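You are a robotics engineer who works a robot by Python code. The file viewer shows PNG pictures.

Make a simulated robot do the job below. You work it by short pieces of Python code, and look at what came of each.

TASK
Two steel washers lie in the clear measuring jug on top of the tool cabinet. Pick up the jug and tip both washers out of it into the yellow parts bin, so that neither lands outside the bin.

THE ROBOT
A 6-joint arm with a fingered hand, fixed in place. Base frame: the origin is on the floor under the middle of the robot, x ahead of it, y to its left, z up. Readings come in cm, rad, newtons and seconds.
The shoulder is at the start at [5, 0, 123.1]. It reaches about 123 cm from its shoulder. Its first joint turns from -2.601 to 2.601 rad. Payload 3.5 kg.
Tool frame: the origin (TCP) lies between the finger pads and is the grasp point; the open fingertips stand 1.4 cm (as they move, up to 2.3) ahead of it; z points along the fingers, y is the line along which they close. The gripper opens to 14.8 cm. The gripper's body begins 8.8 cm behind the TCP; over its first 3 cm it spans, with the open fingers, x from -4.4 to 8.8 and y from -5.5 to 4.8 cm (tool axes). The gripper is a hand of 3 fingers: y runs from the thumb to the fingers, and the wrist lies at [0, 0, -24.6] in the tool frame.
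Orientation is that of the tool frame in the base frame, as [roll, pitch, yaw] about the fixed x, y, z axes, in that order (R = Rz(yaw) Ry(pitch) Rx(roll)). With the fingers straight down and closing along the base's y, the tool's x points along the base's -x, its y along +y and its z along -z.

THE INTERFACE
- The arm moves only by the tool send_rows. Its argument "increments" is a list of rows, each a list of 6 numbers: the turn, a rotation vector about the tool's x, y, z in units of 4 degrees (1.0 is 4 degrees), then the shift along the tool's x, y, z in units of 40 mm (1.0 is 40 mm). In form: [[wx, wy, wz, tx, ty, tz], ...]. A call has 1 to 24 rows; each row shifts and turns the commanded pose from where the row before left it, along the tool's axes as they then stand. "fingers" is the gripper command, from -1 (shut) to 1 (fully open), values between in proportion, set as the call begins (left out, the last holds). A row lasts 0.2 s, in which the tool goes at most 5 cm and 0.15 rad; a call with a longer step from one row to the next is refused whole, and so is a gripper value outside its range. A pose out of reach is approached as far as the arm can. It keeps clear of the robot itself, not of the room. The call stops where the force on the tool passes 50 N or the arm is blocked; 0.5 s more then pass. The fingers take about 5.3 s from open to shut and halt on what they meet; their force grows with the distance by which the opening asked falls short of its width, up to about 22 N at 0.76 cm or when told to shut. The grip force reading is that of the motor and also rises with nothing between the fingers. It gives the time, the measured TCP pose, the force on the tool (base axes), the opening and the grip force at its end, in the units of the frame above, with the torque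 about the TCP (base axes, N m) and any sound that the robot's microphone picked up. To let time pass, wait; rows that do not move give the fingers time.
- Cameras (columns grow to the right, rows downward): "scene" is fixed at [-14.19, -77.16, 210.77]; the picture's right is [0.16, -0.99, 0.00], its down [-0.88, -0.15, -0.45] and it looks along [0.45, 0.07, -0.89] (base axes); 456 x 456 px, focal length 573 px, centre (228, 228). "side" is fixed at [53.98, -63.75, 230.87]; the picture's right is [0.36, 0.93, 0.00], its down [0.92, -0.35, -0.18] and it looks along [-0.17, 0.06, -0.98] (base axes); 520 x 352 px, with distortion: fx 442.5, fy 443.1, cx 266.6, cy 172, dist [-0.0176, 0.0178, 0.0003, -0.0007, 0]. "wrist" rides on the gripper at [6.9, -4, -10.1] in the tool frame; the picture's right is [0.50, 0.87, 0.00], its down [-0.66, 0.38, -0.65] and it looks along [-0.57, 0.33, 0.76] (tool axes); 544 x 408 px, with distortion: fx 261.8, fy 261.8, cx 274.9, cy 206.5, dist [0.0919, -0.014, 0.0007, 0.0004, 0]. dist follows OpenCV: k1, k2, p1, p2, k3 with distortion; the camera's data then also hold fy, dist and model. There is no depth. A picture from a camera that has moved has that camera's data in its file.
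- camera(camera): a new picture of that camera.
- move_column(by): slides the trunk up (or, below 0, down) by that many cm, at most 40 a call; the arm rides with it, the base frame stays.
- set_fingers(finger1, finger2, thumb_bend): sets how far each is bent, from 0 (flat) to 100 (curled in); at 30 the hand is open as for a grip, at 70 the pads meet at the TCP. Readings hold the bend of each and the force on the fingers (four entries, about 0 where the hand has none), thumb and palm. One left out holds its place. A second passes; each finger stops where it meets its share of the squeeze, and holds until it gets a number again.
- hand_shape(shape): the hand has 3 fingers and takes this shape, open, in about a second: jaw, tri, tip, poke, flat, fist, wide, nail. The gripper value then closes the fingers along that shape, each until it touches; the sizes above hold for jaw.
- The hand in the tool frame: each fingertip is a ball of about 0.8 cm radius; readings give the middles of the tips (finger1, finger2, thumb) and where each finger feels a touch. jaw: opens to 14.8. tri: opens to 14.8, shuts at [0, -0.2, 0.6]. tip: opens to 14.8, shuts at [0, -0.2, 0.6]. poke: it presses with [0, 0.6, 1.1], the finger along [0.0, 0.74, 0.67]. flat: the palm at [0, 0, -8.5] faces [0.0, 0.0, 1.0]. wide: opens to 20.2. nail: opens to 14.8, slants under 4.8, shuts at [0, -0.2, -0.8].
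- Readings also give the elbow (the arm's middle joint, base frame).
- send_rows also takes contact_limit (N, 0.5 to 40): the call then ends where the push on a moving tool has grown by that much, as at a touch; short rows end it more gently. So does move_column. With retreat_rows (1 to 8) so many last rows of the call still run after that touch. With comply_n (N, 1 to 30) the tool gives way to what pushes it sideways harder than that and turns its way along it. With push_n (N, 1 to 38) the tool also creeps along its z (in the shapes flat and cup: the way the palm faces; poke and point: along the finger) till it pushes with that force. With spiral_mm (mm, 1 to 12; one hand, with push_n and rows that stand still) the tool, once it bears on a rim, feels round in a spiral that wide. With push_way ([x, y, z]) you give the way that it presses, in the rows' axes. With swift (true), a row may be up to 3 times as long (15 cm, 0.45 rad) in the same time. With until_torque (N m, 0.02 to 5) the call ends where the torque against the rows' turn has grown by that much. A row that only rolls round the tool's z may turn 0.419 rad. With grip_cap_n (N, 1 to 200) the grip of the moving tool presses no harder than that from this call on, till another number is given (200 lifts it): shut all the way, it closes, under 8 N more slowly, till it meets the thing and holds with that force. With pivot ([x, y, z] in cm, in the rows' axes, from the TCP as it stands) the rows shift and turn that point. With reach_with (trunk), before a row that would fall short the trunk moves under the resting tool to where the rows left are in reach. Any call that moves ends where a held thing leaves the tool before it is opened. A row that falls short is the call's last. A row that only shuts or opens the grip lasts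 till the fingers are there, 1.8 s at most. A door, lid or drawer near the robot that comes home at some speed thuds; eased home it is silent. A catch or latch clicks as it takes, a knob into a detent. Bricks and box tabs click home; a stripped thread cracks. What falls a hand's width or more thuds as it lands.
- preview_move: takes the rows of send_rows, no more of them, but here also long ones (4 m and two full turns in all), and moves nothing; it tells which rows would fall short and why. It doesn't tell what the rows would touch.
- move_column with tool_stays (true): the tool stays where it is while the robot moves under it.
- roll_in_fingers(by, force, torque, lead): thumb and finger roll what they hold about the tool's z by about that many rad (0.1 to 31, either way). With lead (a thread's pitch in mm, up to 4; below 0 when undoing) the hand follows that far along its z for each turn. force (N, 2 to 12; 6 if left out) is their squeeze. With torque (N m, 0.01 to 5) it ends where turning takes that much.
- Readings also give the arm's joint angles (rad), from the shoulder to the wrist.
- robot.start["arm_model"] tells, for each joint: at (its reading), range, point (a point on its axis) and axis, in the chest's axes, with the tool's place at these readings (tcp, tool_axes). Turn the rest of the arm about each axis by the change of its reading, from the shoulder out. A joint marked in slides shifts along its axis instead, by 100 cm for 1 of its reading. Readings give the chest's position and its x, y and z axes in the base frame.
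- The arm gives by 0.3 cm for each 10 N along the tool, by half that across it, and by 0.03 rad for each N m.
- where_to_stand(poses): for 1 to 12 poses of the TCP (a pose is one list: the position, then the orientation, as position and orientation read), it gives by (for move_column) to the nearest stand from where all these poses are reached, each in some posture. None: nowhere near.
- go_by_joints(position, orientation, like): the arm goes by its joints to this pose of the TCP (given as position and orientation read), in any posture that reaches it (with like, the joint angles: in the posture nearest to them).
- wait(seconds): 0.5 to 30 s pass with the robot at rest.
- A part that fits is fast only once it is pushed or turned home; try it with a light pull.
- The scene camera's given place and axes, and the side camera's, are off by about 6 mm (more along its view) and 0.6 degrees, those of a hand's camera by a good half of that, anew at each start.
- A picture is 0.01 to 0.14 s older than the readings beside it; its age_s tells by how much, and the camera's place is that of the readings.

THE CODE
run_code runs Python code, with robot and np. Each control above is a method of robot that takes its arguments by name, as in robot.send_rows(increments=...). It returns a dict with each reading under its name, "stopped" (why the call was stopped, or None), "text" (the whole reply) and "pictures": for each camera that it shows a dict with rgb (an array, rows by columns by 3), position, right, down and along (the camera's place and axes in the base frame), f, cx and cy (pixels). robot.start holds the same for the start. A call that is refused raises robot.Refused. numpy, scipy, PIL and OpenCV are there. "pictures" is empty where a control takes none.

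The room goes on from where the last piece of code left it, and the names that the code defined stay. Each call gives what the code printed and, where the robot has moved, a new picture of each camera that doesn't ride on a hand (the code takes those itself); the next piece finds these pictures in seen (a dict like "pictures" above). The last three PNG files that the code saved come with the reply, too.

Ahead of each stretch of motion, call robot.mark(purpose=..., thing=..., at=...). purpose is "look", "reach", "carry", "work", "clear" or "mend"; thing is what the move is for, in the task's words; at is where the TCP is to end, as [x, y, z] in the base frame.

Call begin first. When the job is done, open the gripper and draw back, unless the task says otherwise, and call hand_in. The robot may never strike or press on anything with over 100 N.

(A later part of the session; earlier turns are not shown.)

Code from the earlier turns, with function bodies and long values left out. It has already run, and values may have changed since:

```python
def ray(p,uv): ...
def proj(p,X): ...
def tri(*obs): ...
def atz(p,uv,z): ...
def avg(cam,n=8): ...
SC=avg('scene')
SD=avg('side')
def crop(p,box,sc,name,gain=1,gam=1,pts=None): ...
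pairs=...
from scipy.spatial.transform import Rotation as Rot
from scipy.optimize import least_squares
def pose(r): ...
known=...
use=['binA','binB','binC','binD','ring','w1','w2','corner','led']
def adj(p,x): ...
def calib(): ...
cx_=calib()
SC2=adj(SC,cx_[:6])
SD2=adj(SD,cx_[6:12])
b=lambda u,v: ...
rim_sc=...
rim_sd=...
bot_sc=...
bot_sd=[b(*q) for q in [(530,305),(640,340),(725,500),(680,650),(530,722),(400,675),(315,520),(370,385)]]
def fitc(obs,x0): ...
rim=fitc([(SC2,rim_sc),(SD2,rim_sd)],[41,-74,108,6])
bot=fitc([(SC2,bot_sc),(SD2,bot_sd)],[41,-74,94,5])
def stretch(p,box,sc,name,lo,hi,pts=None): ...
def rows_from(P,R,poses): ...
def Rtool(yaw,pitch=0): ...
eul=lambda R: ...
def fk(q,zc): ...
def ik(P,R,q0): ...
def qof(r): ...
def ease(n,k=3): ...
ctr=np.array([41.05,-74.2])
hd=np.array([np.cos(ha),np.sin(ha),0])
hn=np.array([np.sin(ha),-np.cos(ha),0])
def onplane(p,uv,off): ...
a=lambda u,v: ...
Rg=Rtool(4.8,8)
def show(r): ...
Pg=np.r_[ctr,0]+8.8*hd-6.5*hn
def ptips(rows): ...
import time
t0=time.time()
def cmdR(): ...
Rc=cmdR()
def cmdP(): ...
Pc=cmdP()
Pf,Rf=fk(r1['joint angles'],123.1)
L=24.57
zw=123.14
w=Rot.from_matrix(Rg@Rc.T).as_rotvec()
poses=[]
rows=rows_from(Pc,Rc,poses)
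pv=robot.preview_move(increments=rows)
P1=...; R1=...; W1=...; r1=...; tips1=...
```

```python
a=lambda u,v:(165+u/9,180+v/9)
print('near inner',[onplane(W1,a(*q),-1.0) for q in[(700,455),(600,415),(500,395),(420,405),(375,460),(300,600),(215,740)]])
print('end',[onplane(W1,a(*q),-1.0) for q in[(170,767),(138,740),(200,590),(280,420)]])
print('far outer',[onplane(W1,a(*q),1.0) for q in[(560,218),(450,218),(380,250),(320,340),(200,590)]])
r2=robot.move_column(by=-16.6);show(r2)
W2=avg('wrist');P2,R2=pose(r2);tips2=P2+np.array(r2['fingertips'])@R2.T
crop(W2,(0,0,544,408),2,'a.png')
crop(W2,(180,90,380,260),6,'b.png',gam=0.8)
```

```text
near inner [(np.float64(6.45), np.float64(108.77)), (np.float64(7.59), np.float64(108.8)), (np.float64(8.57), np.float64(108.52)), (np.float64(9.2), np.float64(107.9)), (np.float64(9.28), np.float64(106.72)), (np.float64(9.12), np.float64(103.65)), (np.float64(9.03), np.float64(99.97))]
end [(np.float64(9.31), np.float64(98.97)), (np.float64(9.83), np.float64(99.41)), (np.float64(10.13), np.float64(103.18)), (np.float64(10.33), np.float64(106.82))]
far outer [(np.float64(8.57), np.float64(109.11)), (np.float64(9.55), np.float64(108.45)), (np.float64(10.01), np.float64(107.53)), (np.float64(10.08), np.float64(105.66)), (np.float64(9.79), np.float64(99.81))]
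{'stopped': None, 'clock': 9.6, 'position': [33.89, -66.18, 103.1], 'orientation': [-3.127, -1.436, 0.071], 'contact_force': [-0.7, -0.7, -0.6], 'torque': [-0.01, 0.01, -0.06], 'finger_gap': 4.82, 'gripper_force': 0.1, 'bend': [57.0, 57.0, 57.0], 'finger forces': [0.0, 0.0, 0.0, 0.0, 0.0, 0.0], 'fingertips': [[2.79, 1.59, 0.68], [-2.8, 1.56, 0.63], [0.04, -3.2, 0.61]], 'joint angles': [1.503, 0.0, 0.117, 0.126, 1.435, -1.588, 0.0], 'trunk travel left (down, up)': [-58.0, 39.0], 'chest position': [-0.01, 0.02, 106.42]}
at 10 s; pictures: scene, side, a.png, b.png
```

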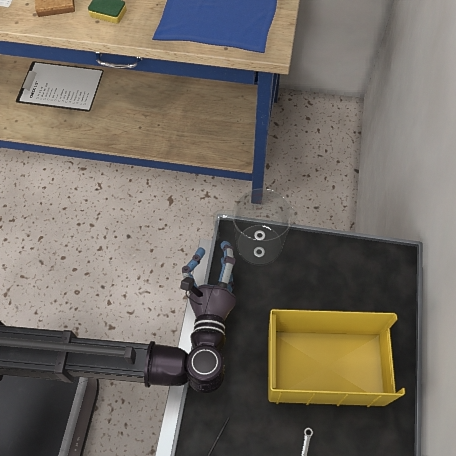

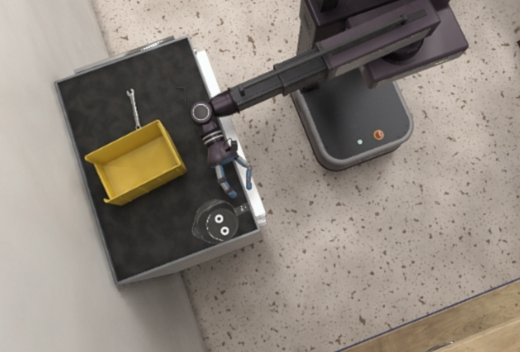

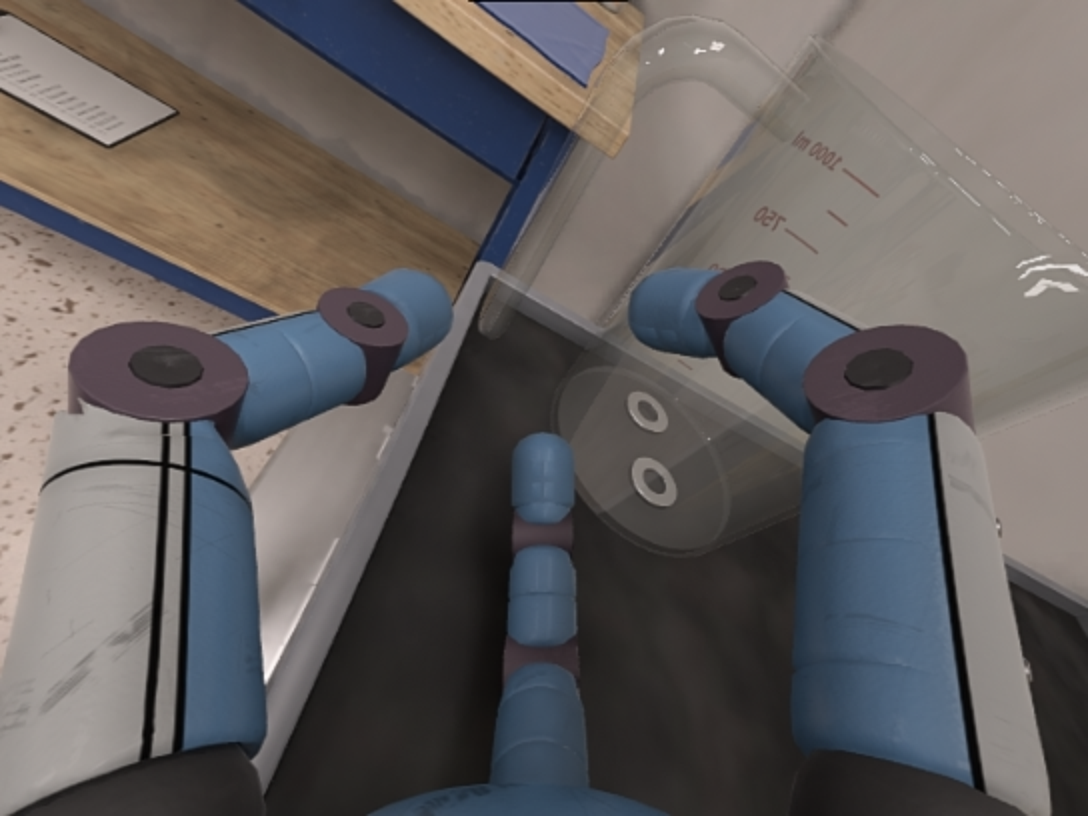

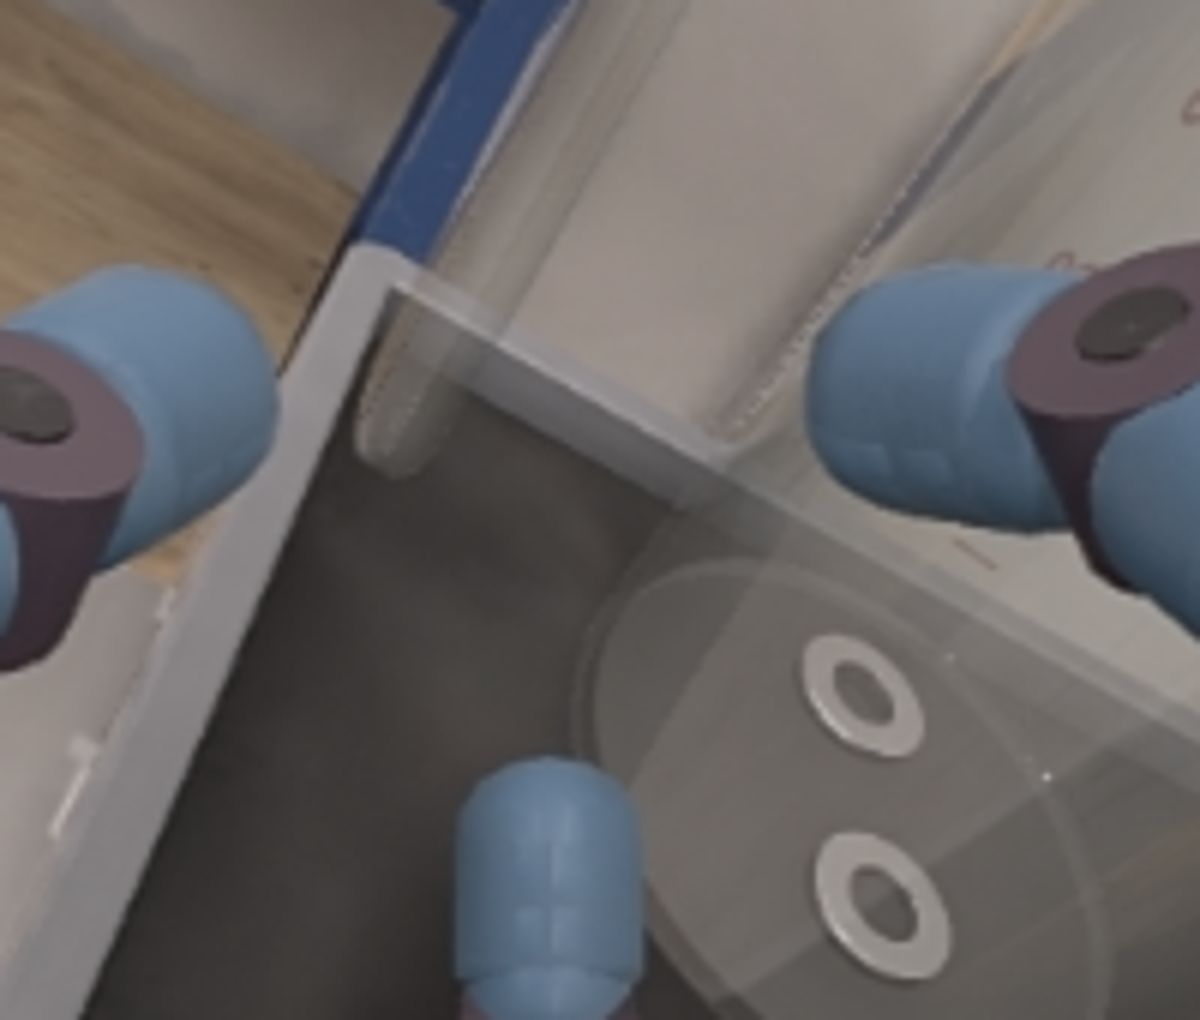

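```python
def wadj(W,R,x):
    q=dict(W);Rm=Rot.from_rotvec(R@x[3:6]).as_matrix();q['position']=W['position']+R@x[:3]
    for k in('right','down','along'):q[k]=Rm@W[k]
    return q
known2=known+[('sc',tips1[0],(170+430/8,150+442/8)),('sc',tips1[2],(170+212/8,150+507/8)),('sd',tips1[2],(185+61.0,160+17.8)),('sd',tips1[0],(185+43.8,160+26.4)),
 ('w2',tips2[1],(180+549/6,90+848/6)),('w2',tips2[0],(180+928/6,90+392/6)),('w2',tips2[2],(180+158/6,90+392/6))]
feat={k:{'sc':pairs[k][0],'sd':pairs[k][1]} for k in use}
feat['w1'].update(w1=(165+775/9,180+827/9),w2=(180+863/6,90+693/6))
feat['w2'].update(w1=(200+284/6,175+758/6),w2=(180+882/6,90+904/6))
names=list(feat)
def cams(x):return {'sc':adj(SC,x[:6]),'sd':adj(SD,x[6:12]),'w1':wadj(W1,R1,x[12:18]),'w2':wadj(W2,R2,x[12:18])}
def res(x):
    c=cams(x);X=x[18:].reshape(-1,3)
    r=[x[:3]/0.5,x[3:6]/0.007,x[6:9]/0.5,x[9:12]/0.007,x[12:15]/0.3,x[15:18]/0.005]
    for n,P,uv in known2:r.append((proj(c[n],P)[0]-uv)/(0.6 if n[0]=='s' else 1.5))
    for k,P in zip(names,X):
        for n,uv in feat[k].items():r.append((proj(c[n],P)[0]-uv)/(0.5 if n[0]=='s' else 0.8))
    r.append([(X[0,2]-X[1,2])/0.15,(X[2,2]-X[3,2])/0.2,(X[0,2]-X[2,2])/0.4,(X[4,2]-X[5,2])/0.3,(X[5,2]-X[6,2])/0.03])
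    return np.concatenate(r)
X0=np.array([tri((SC2,pairs[k][0]),(SD2,pairs[k][1]))[0] for k in names])
o=least_squares(res,np.r_[cx_[:12],np.zeros(6),X0.ravel()],x_scale=np.r_[[1,1,1,.01,.01,.01]*3,np.ones(X0.size)])
XC=o.x;print(o.cost,XC[:18].round(3));FP=dict(zip(names,XC[18:].reshape(-1,3)));print({k:v.round(2) for k,v in FP.items()})
C=cams(XC)
a=lambda u,v:(180+u/6,90+v/6);h=lambda u,v:(u/2,v/2);a1=lambda u,v:(165+u/9,180+v/9)
print('end',tri((C['w1'],a1(165,765)),(C['w2'],a(388,476))))
for off in(-1,0,1):
    print(off,'inner',[tuple(map(float,onplane(C['w2'],q,off))) for q in[a(690,5),a(600,160),a(510,320),a(435,450),h(640,105),h(680,78),h(740,105)]])
    print(off,'outer',[tuple(map(float,onplane(C['w2'],q,off))) for q in[a(555,15),a(470,170),a(400,300),a(357,430),h(600,70),h(690,17)]])
    print(off,'inner1',[tuple(map(float,onplane(C['w1'],a1(*q),off))) for q in[(375,460),(300,600),(215,740),(320,340),(200,590)]])
print('wall',[tuple(map(float,onplane(C['w2'],q,0))) for q in[a(1000,70),a(880,230),a(620,580),h(812,37)]])
crop(W2,(225,0,425,180),6,'a.png',gam=1.0,gain=1.3)
```

```text
10.179625034108787 [ 0.128  0.04   0.043  0.007 -0.003 -0.001 -0.464 -0.058  0.144 -0.005
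 -0.001  0.008 -0.188  0.442  0.386 -0.002 -0.003  0.003]
{'binA': array([ 22.18, -78.8 , 108.2 ]), 'binB': array([  7.64, -80.64, 108.2 ]), 'binC': array([  25.08, -101.5 ,  108.26]), 'binD': array([  10.6, -103.5,  108.2]), 'ring': array([  3.33, -88.91,  96.69]), 'w1': array([ 43.23, -74.1 ,  96.53]), 'w2': array([ 39.19, -74.5 ,  96.53]), 'corner': array([ 45.91, -64.64,  95.96]), 'led': array([20.58, -4.7 , 24.2 ])}
end (array([ 39.33, -65.28,  99.12]), [0.0, 0.0])
-1 inner [(8.97, 105.55), (8.92, 103.87), (8.82, 101.81), (8.73, 99.79), (8.92, 107.65), (8.47, 108.52), (6.91, 108.79)]
-1 outer [(9.96, 104.85), (9.95, 103.11), (9.92, 101.4), (9.62, 99.57), (10.13, 107.75), (9.0, 109.45)]
-1 inner1 [(8.93, 106.82), (8.78, 103.79), (8.7, 100.15), (10.02, 108.42), (9.78, 103.33)]
0 inner [(8.75, 105.16), (8.69, 103.36), (8.58, 101.15), (8.49, 99.0), (8.69, 107.41), (8.2, 108.35), (6.54, 108.63)]
0 outer [(9.8, 104.41), (9.79, 102.55), (9.76, 100.72), (9.43, 98.75), (9.98, 107.51), (8.78, 109.34)]
0 inner1 [(8.7, 105.36), (8.53, 102.11), (8.45, 98.23), (9.86, 107.07), (9.61, 101.63)]
1 inner [(8.52, 104.77), (8.45, 102.86), (8.34, 100.5), (8.25, 98.2), (8.46, 107.16), (7.94, 108.17), (6.17, 108.47)]
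1 outer [(9.65, 103.98), (9.63, 101.99), (9.6, 100.04), (9.25, 97.94), (9.84, 107.28), (8.55, 109.23)]
1 inner1 [(8.47, 103.9), (8.29, 100.44), (8.2, 96.3), (9.71, 105.72), (9.43, 99.93)]
wall [(5.84, 106.17), (5.75, 104.23), (5.45, 98.37), (6.15, 110.38)]
at 10 s; pictures: a.png
```

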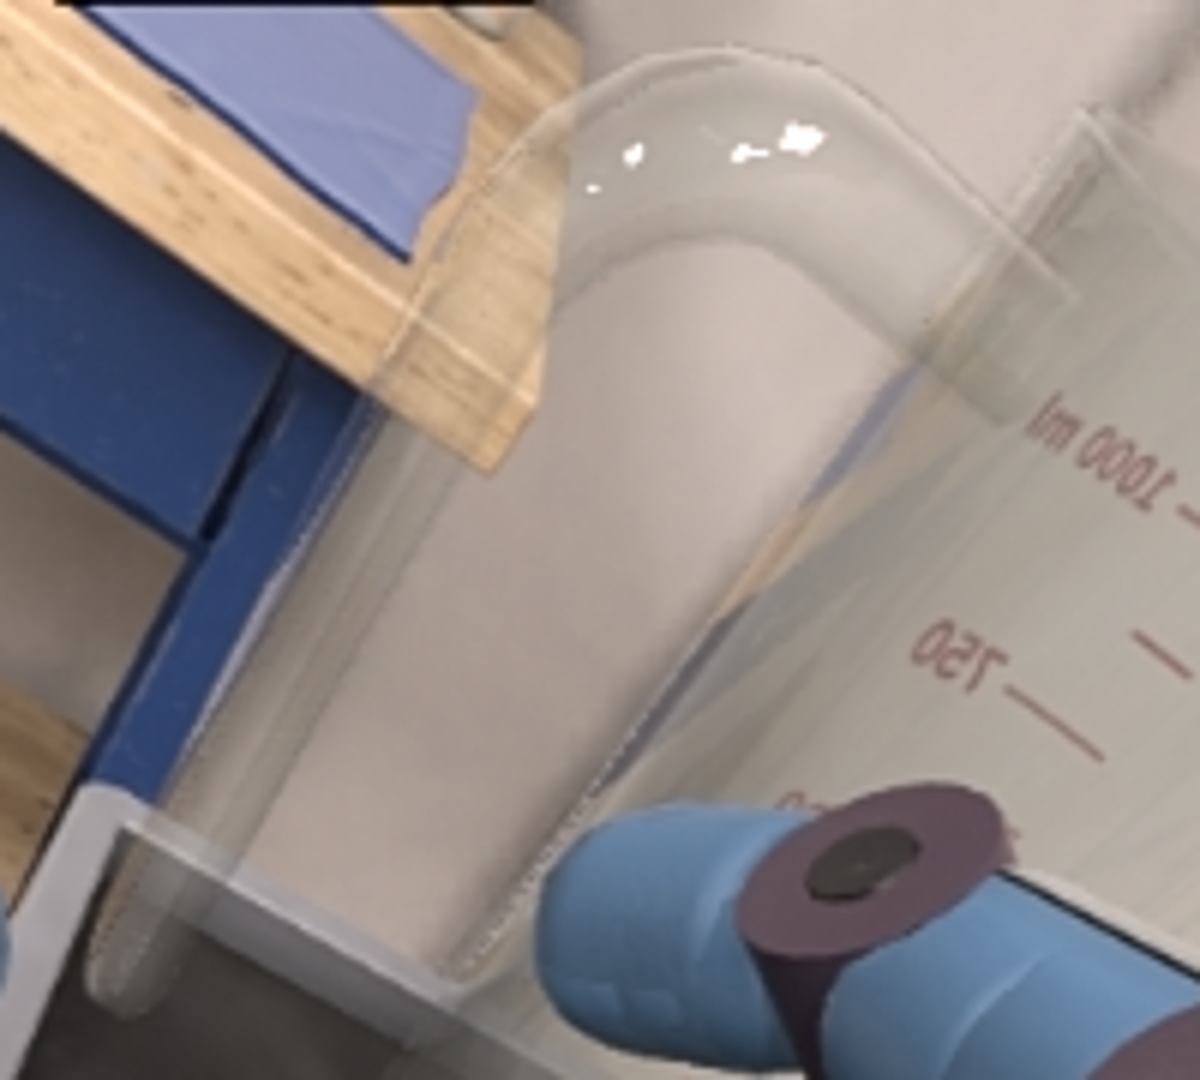

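```python
def window(Pc,Rc):
    ok=[d for d in np.arange(-0.6,0.61,0.05) if 'would fall short' not in robot.preview_move(increments=rows_from(Pc,Rc,[(Pc+[0,3,d],Rc)]))]
    z=(Pc-L*Rc[:,2])[2];return z,z+min(ok),z+max(ok)
Rc=cmdR();Pc=cmdP();z,lo,hi=window(Pc,Rc);print(Pc,P2,z,lo,hi)
zw=(lo+hi)/2-0.05
RG=Rtool(-1,8)@Rot.from_rotvec([0,0,np.radians(-2.5)]).as_matrix()
PG=np.r_[ctr,0]+8.87*hd-0.55*hn
def path(Pc,Rc,PG,RG,zw,n,k=3):
    w=Rot.from_matrix(RG@Rc.T).as_rotvec();out=[]
    for t in ease(n,k):
        R=Rot.from_rotvec(w*t).as_matrix()@Rc;P=Pc+(PG-Pc)*t;P[2]=zw+L*R[2,2];out.append((P,R))
    return out
poses=path(Pc,Rc,PG,RG,zw,10);rows=rows_from(Pc,Rc,poses);print(poses[-1][0])
pv=robot.preview_move(increments=rows);print(pv['text'])
if 'would fall short' not in pv:
    robot.mark(purpose='reach',thing='clear measuring jug',at=[float(v) for v in poses[-1][0].round(1)])
    r3=robot.send_rows(increments=rows,fingers=-0.53,contact_limit=6);show(r3)
    W3=avg('wrist');S3=avg('scene');D3=avg('side');P3,R3=pose(r3);tips3=P3+np.array(r3['fingertips'])@R3.T
    crop(W3,(0,0,544,408),2,'a.png')
    crop(S3,(180,180,300,300),8,'b.png',gam=0.8)
    crop(D3,(185,160,285,260),10,'c.png',gam=0.8)
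```

```text
[ 33.89166667 -66.1        103.08333333] [ 33.89 -66.18 103.1 ] 106.50729835792556 106.05729835792556 106.80729835792556
[ 39.75970646 -65.40713115 102.96281527]
every row is in reach
fingertips at the last pose, as now bent (base frame): [[40.7, -66.9, 105.7], [40.0, -67.1, 100.2], [40.4, -62.2, 102.8]]
{'stopped': None, 'clock': 12.7, 'position': [39.74, -65.34, 103.14], 'orientation': [2.873, -1.425, 0.257], 'contact_force': [-0.5, 0.3, -0.6], 'torque': [0.01, 0.01, 0.0], 'finger_gap': 3.44, 'gripper_force': 0.1, 'bend': [61.0, 61.0, 61.0], 'finger forces': [0.0, 0.0, 0.1, 0.0, 0.0, 0.0], 'fingertips': [[2.23, 1.18, 0.61], [-2.33, 1.17, 0.58], [-0.03, -2.53, 0.62]], 'joint angles': [1.412, 0.0, 0.105, 0.113, 1.428, -1.401, -0.014], "joints allow a turn about the tool's z of": [2.967, -2.967], 'trunk travel left (down, up)': [-58.0, 39.0], 'chest position': [0.0, 0.02, 106.42]}
at 13 s; pictures: scene, side, a.png, b.png, c.png
```

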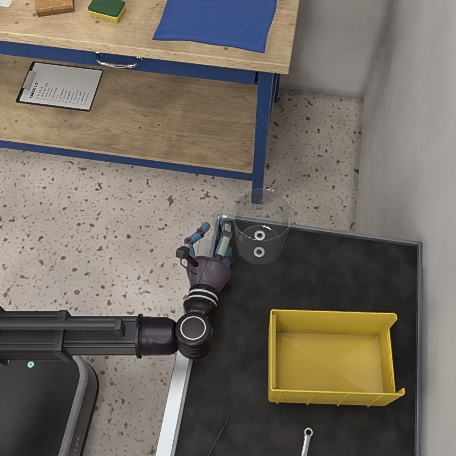

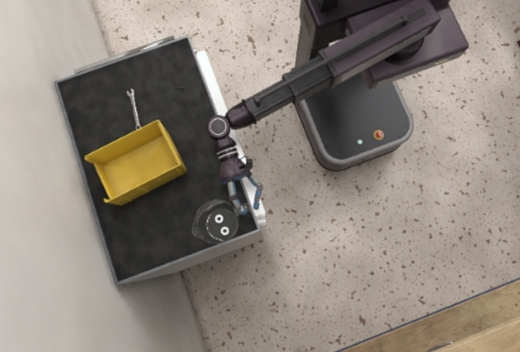

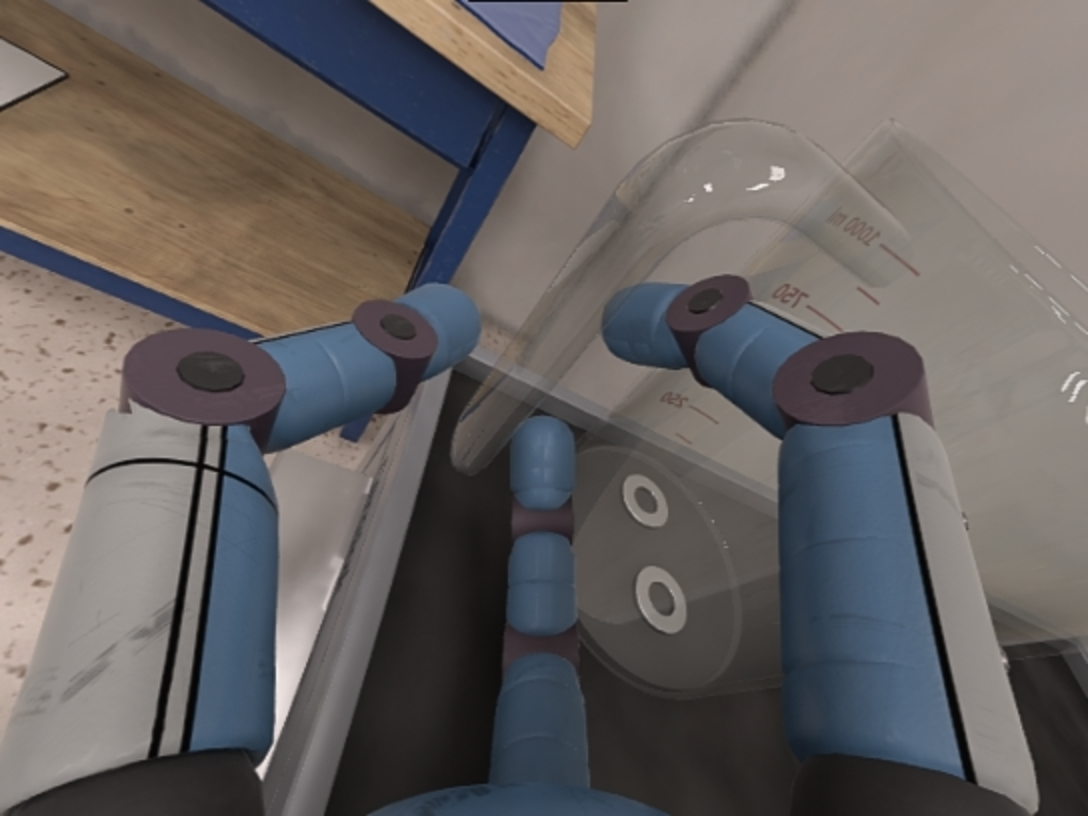

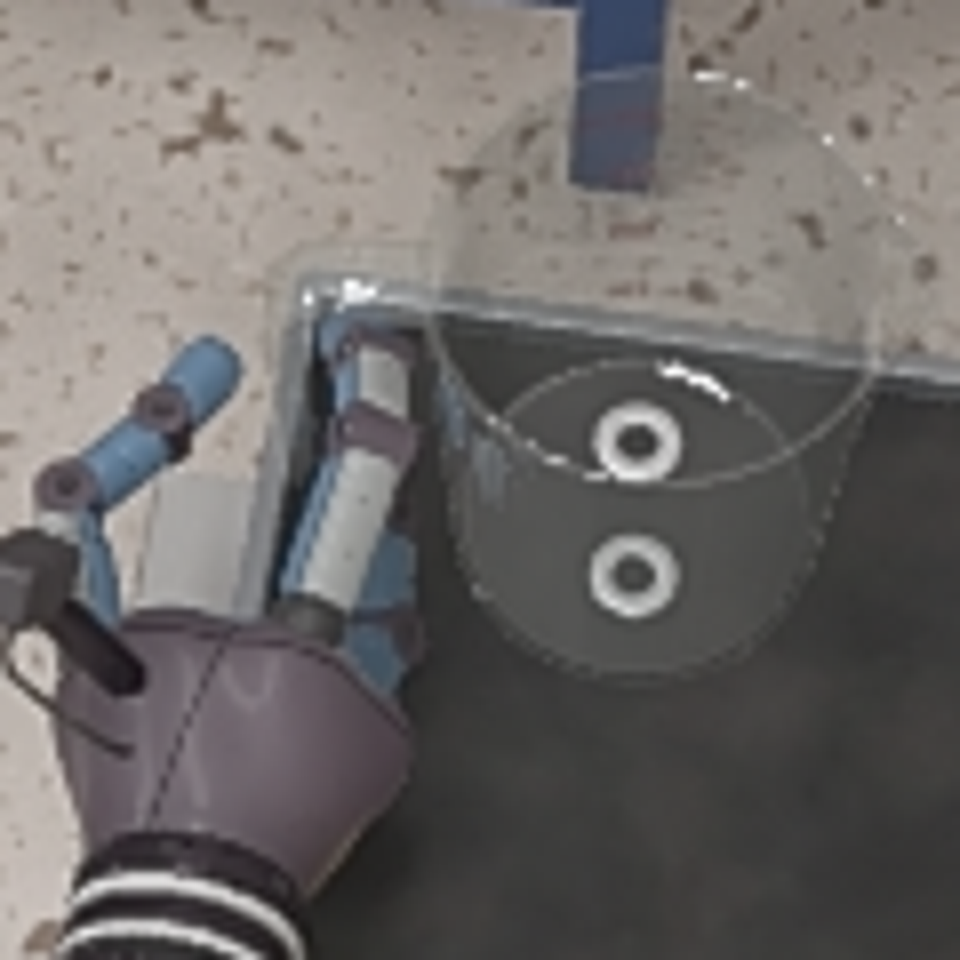

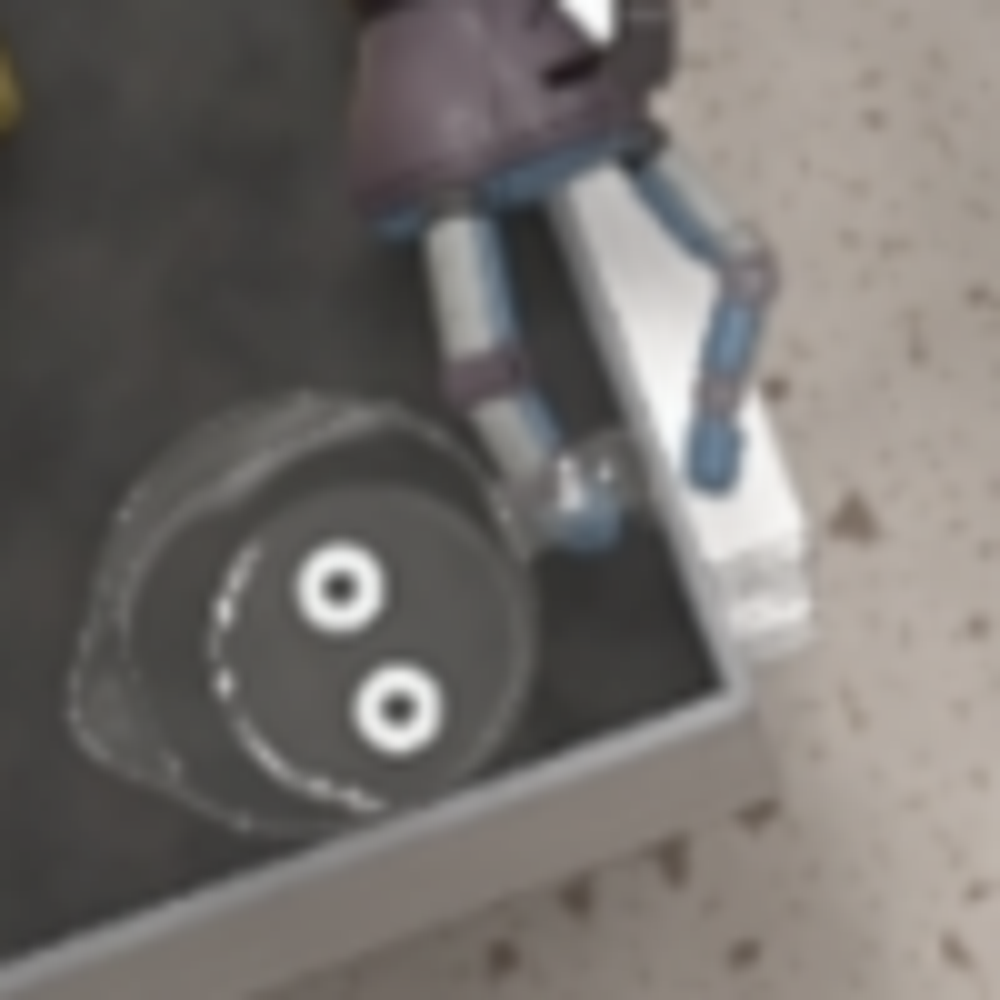

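```python
C3=wadj(W3,R3,XC[12:18])
X,e=tri((C['w1'],a1(165,765)),(C['w2'],a(388,476)),(C3,h(465,473)));print('end',X,e,(X[:2]-ctr)@hn[:2])
print('tips off',(tips3[:,:2]-ctr)@hn[:2],(tips3[:,:2]-ctr)@hd[:2])
r4=robot.send_rows(increments=[[0]*6]*3,fingers=-1);show(r4)
W4=avg('wrist');S4=avg('scene');D4=avg('side');P4,R4=pose(r4)
crop(W4,(0,0,544,408),2,'a.png')
crop(S4,(180,180,300,300),8,'b.png',gam=0.8)
crop(D4,(185,160,285,260),10,'c.png',gam=0.8)
```

```text
end [ 39.39 -65.29  99.1 ] [0.05, 0.03, 0.08] -0.9086085622632445
tips off [ 0.24709669 -0.43410407  0.27652243] [ 7.76115741  7.65983249 11.39493715]
{'stopped': None, 'clock': 15.1, 'position': [39.76, -65.34, 103.13], 'orientation': [2.879, -1.425, 0.253], 'contact_force': [-0.3, 0.1, 0.4], 'mean force': [-0.07, 0.05, -0.22], 'torque': [0.02, -0.01, 0.0], 'finger_gap': 1.37, 'gripper_force': 22.0, 'bend': [71.0, 71.0, 65.0], 'finger forces': [0.0, 19.8, 0.0, 0.1, 19.6, 0.0], 'fingertips': [[0.71, 0.48, 0.33], [-0.36, 0.36, 0.4], [-0.03, -1.48, 0.49]], 'touch': [None, [-0.18, 0.22, 0.33], [-0.04, -1.01, 0.53]], 'joint angles': [1.412, 0.0, 0.105, 0.113, 1.428, -1.401, -0.014], "joints allow a turn about the tool's z of": [2.967, -2.967], 'trunk travel left (down, up)': [-58.0, 39.0], 'chest position': [0.0, 0.02, 106.42]}
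at 15 s; pictures: scene, side, a.png, b.png, c.png
```

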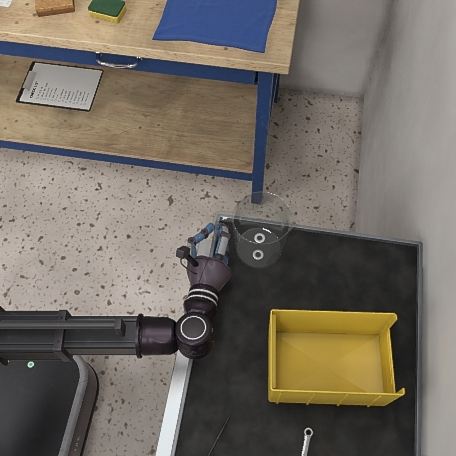

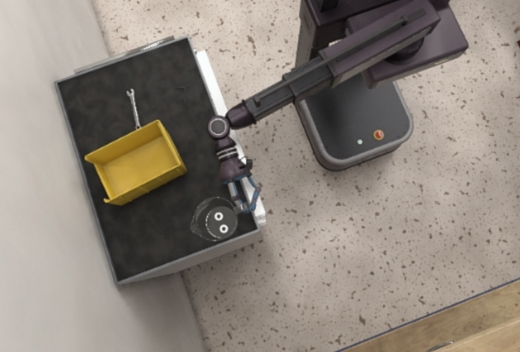

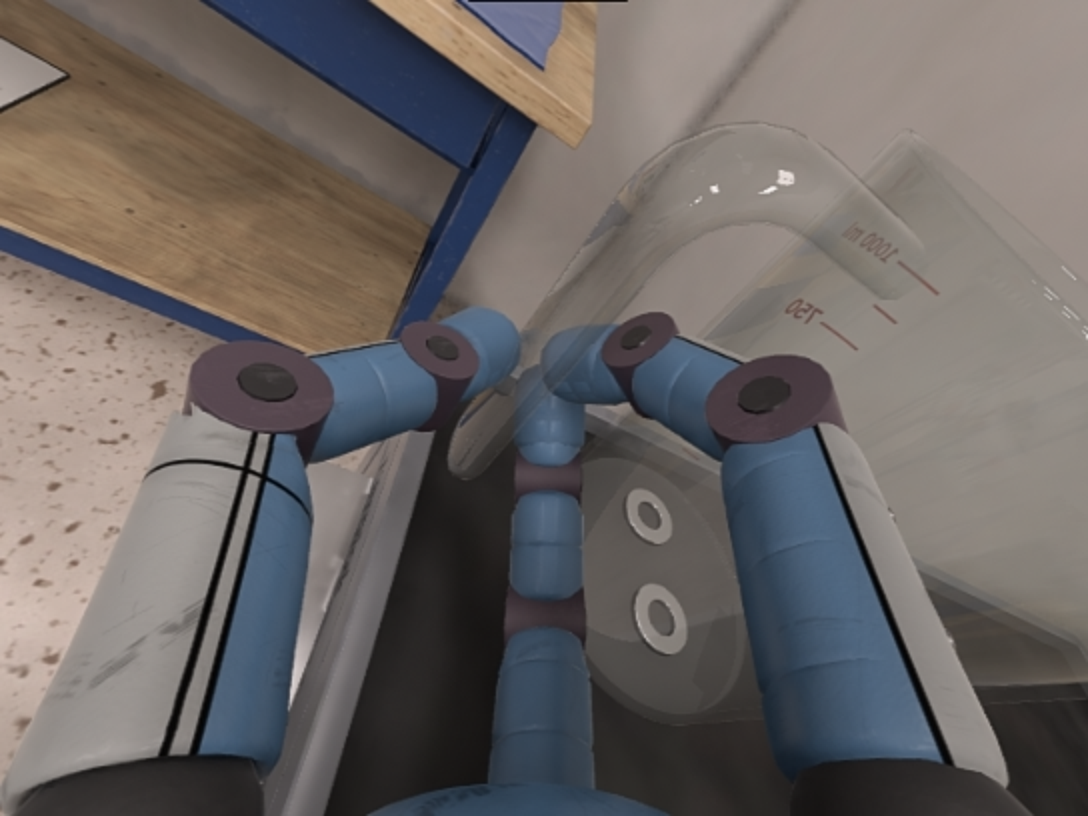

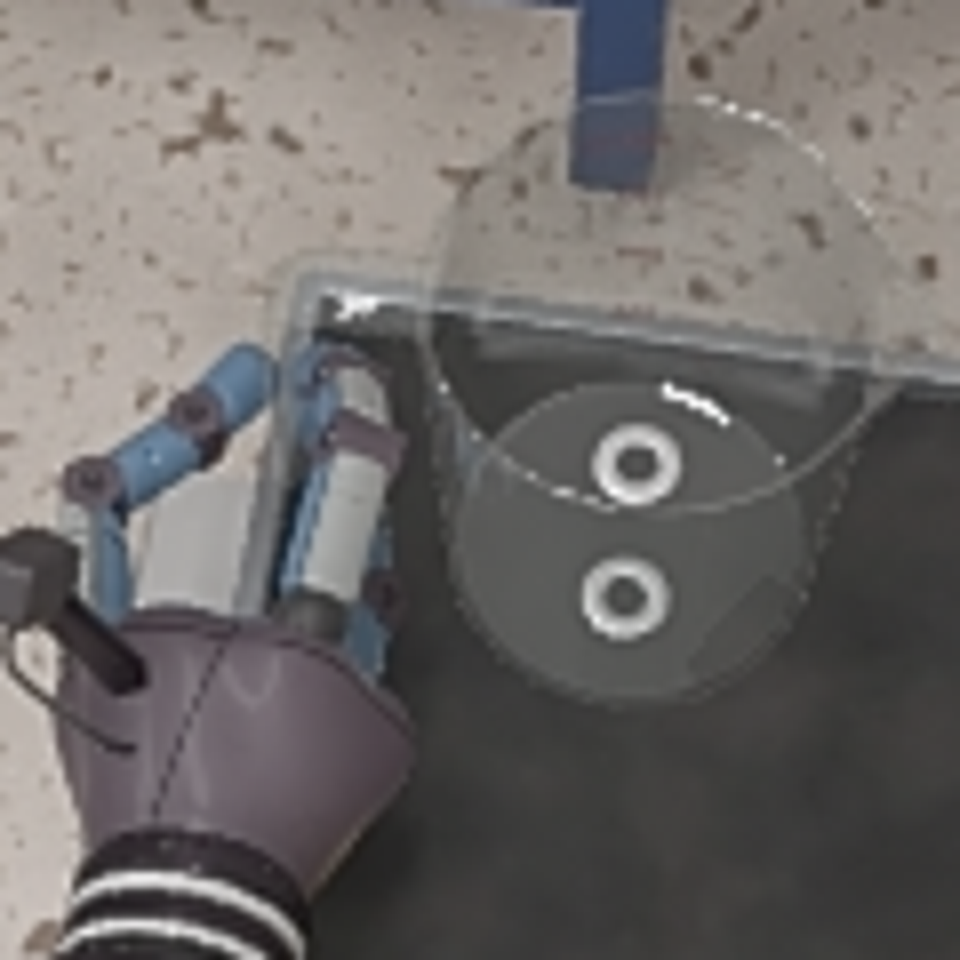

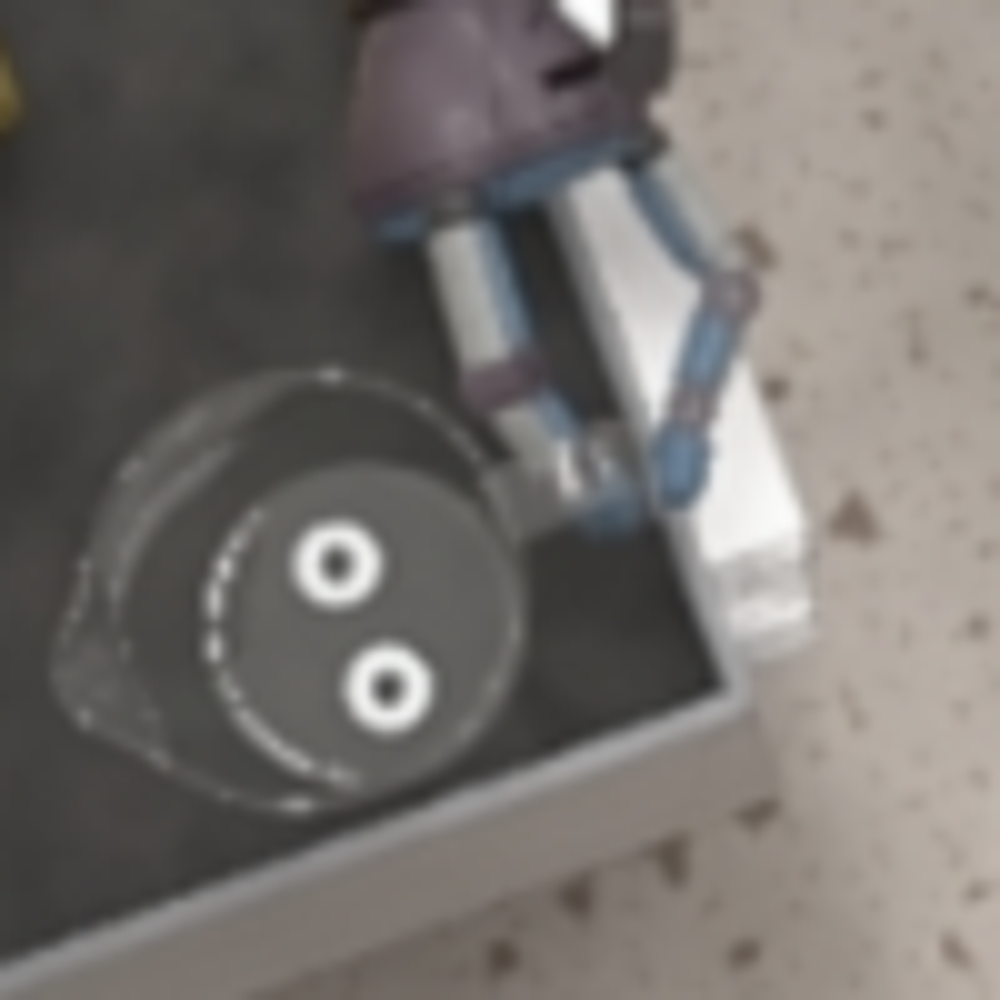

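```python
robot.mark(purpose='carry',thing='clear measuring jug',at=[16.0,-84.0,123.0])
r5=robot.move_column(by=3.0);show(r5)
W5=avg('wrist');S5=avg('scene');D5=avg('side');P5,R5=pose(r5)
crop(W5,(0,0,544,408),2,'a.png')
crop(S5,(180,170,300,290),8,'b.png',gam=0.8)
crop(D5,(180,160,280,260),10,'c.png',gam=0.8)
```

```text
{'stopped': None, 'clock': 16.1, 'position': [39.77, -65.33, 106.0], 'orientation': [2.852, -1.424, 0.271], 'contact_force': [0.4, 0.2, -1.9], 'torque': [0.11, -0.01, -0.01], 'finger_gap': 1.31, 'gripper_force': 22.0, 'bend': [72.0, 71.0, 65.0], 'finger forces': [0.0, 0.0, 0.1, 0.0, 21.3, 0.0], 'fingertips': [[0.54, 0.51, 0.17], [-0.52, 0.29, 0.39], [-0.03, -1.48, 0.49]], 'touch': [None, None, [-0.12, -1.04, 0.44]], 'joint angles': [1.412, 0.0, 0.105, 0.112, 1.429, -1.393, -0.017], 'trunk travel left (down, up)': [-61.0, 36.0], 'chest position': [0.04, -0.02, 109.53]}
at 16 s; pictures: scene, side, a.png, b.png, c.png
```

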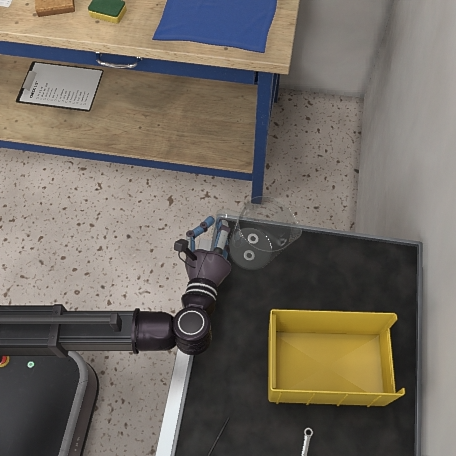

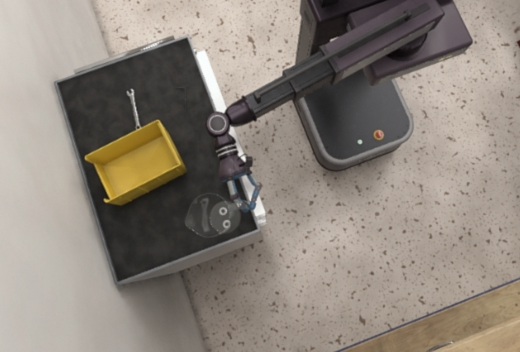

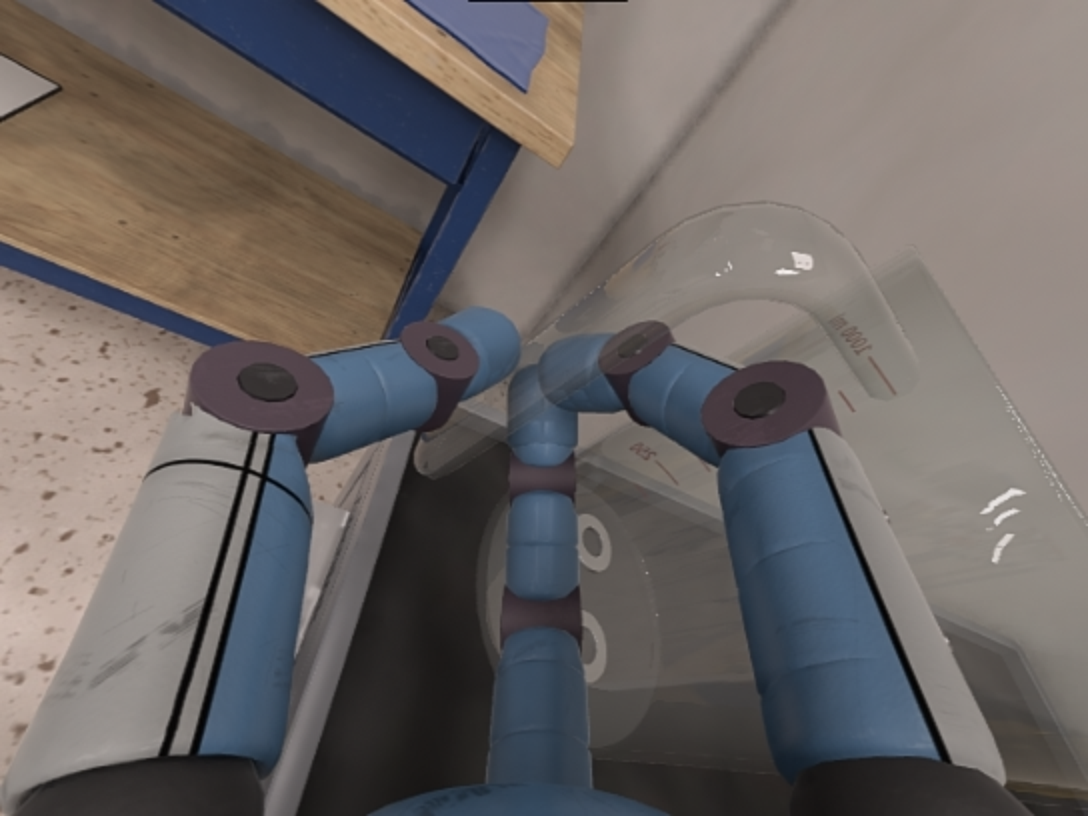

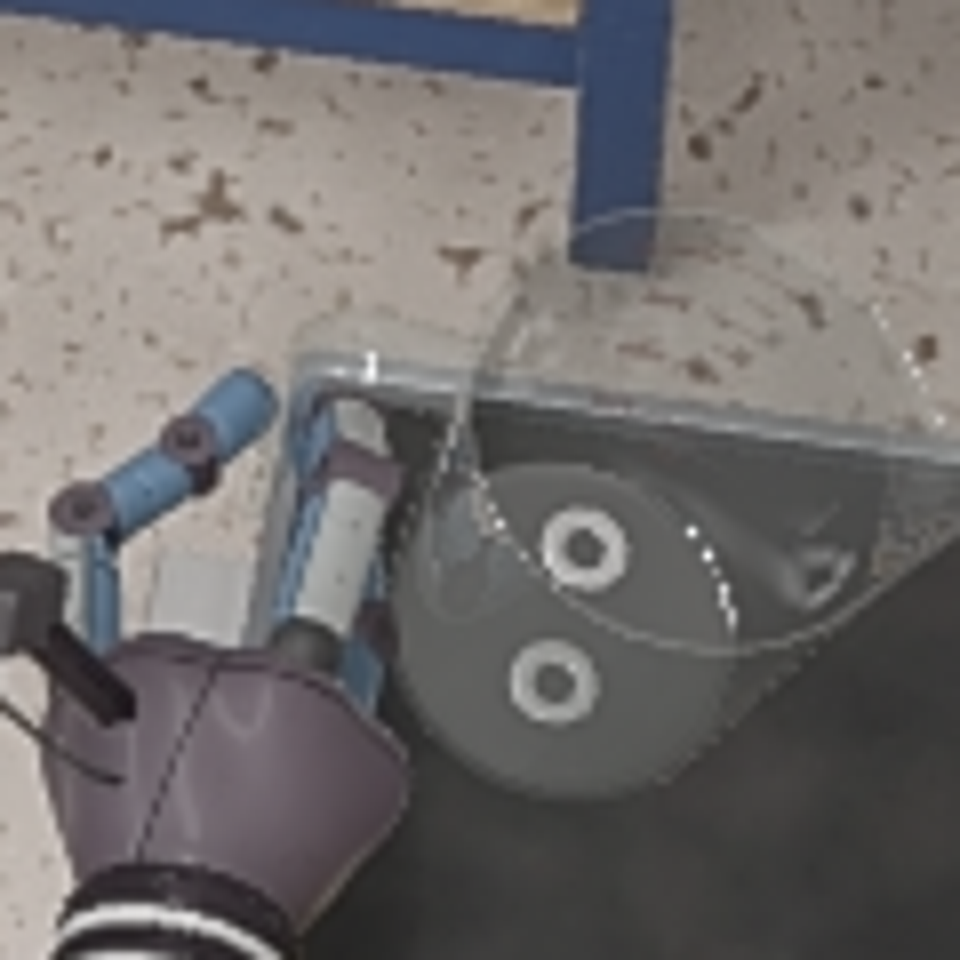

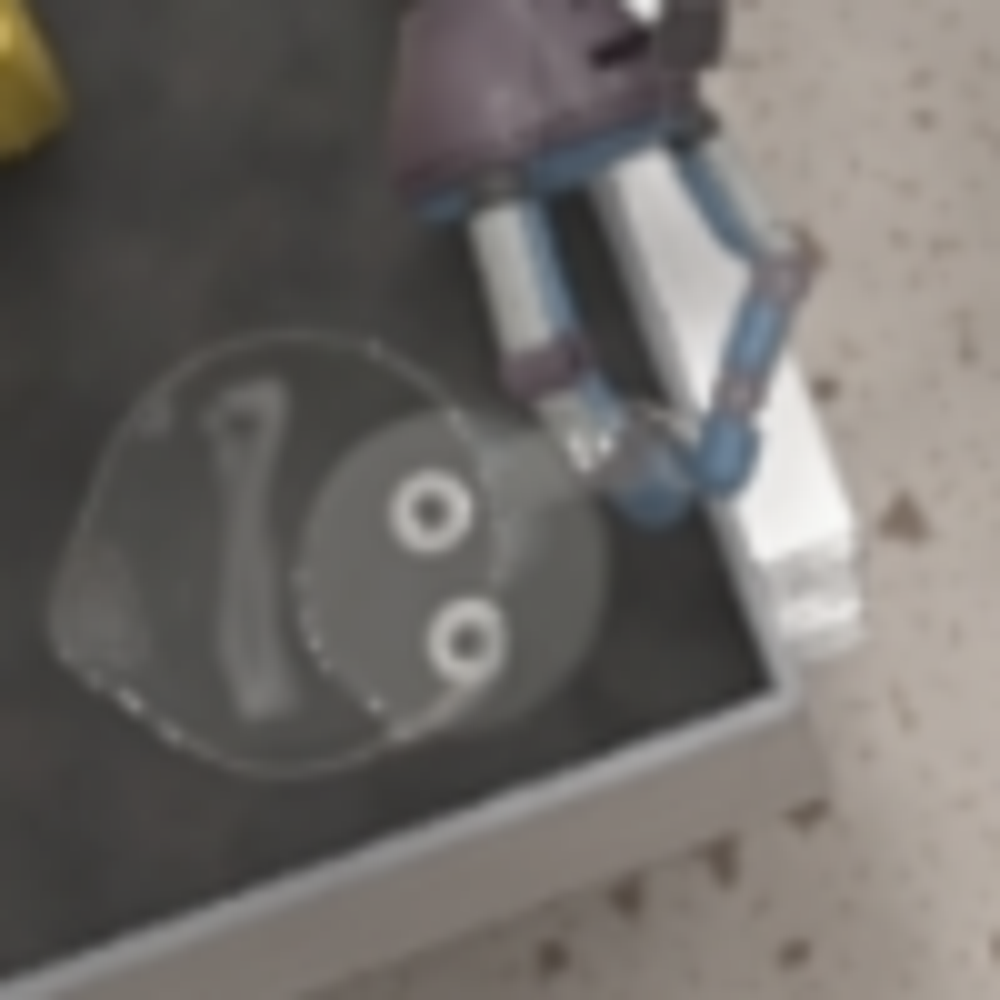

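```python
SC3,SD3=C['sc'],C['sd']
rim=fitc([(SC3,rim_sc),(SD3,rim_sd)],[41,-74,108,6])
bot=fitc([(SC3,bot_sc),(SD3,bot_sd)],[41,-74,94,5])
HJ=rim[2]-bot[2]
def fitjug(rims,bots,x0,u0=(0,0,1)):
    u0=np.array(u0,float);e1=np.cross(u0,[1,0.1,0]);e1/=np.linalg.norm(e1);e2=np.cross(u0,e1)
    def ax(x):u=u0+x[3]*e1+x[4]*e2;return u/np.linalg.norm(u)
    def res(x):
        u=ax(x);r=[]
        for obs,c,rad in((rims,x[:3]+HJ*u,rim[3]),(bots,x[:3],bot[3])):
            for p,l in obs:
                for uv in l:
                    o,v=ray(p,uv);X=o+v*((c-o)@u)/(v@u);r.append(np.linalg.norm(X-c)-rad)
        return r
    o=least_squares(res,np.r_[x0,0,0]);u=ax(o.x)
    print('bottom',o.x[:3].round(2),'axis',u.round(3),'tilt',np.degrees(np.arccos(u[2])).round(1),'rms',np.std(o.fun).round(2),'lowest',(o.x[2]-bot[3]*np.hypot(*u[:2])).round(2));return o.x[:3],u
a=lambda l:[(180+u/8,170+v/8) for u,v in l];b=lambda l:[(180+u/10,160+v/10) for u,v in l]
fitjug([(SC3,a([(590,225),(660,210),(880,315),(830,625),(730,650),(620,630),(540,570),(480,480),(470,400),(515,290)])),(SD3,b([(290,330),(380,350),(455,415),(500,540),(470,680),(400,738),(290,775),(175,738),(150,400),(200,355)]))],
 [(SC3,a([(570,465),(695,530),(735,620),(680,765),(580,800),(470,765),(400,660)])),(SD3,b([(430,412),(340,460),(300,570),(325,665),(605,570),(570,675)]))],[41,-73,97])
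Wn=avg('wrist',3);crop(Wn,(170,80,500,400),3,'a.png',gain=1.2)
print(np.abs(Wn['rgb']-W5['rgb']).mean())
```

```text
[ 41.05 -74.35 110.35   5.9 ] [-0.01  0.06  0.06 -0.09 -0.09  0.06  0.06  0.02 -0.04 -0.07  0.04  0.
 -0.01 -0.06  0.03  0.09 -0.   -0.06 -0.06  0.02 -0.01  0.07 -0.01  0.02]
[ 41.13 -74.25  96.27   4.78] [ 0.07  0.03 -0.12 -0.11 -0.09  0.05 -0.    0.03  0.01  0.06  0.05  0.1
  0.11 -0.01  0.11  0.01 -0.18  0.01 -0.11]
bottom [ 39.37 -72.62  97.11] axis [-0.035 -0.212  0.977] tilt 12.4 rms 0.09 lowest 96.08
1.2202769818098809
at 16 s; pictures: a.png
```

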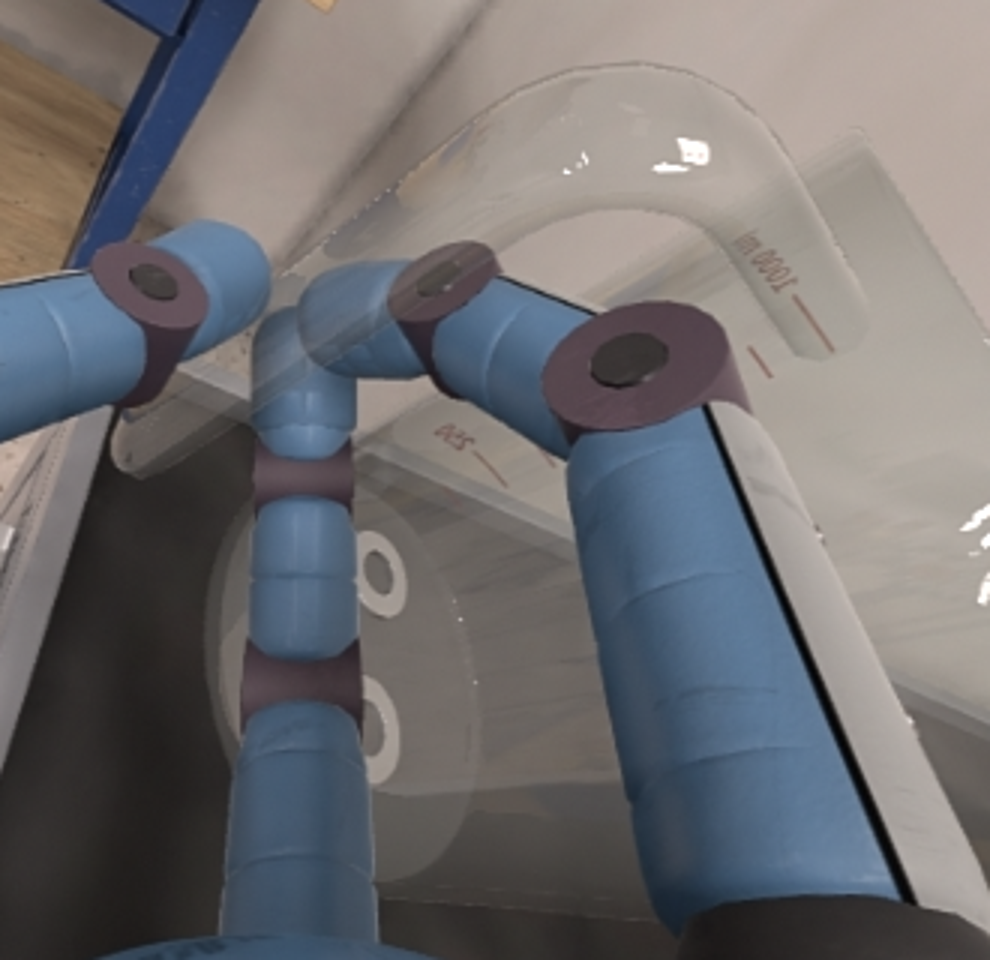

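```python
robot.mark(purpose='mend',thing='clear measuring jug',at=[39.8,-65.3,103.1])
r6=robot.move_column(by=-3.0,contact_limit=12);show(r6)
def look(r,bs=(180,170,300,290),bd=(180,160,280,260)):
    W,S,D=avg('wrist'),avg('scene'),avg('side')
    crop(W,(0,0,544,408),2,'a.png');crop(S,bs,960//(bs[2]-bs[0]),'b.png',gam=0.8);crop(D,bd,1000//(bd[2]-bd[0]),'c.png',gam=0.8)
    return W,S,D
W6,S6,D6=look(r6);P6,R6=pose(r6)
```

```text
{'stopped': None, 'clock': 18.6, 'position': [39.79, -65.33, 103.0], 'orientation': [2.822, -1.42, 0.302], 'contact_force': [1.3, 0.5, -0.2], 'torque': [-0.03, 0.02, -0.01], 'finger_gap': 1.31, 'gripper_force': 21.8, 'bend': [72.0, 72.0, 65.0], 'finger forces': [0.0, 0.1, 0.0, 0.1, 20.3, 0.0], 'fingertips': [[0.57, 0.39, 0.16], [-0.35, 0.34, 0.45], [-0.03, -1.48, 0.49]], 'touch': [None, None, [-0.01, -0.95, 0.4]], 'joint angles': [1.412, 0.0, 0.105, 0.112, 1.426, -1.391, -0.021], 'trunk travel left (down, up)': [-58.0, 39.0], 'chest position': [-0.08, 0.01, 106.63]}
at 19 s; pictures: scene, side, a.png, b.png, c.png
```

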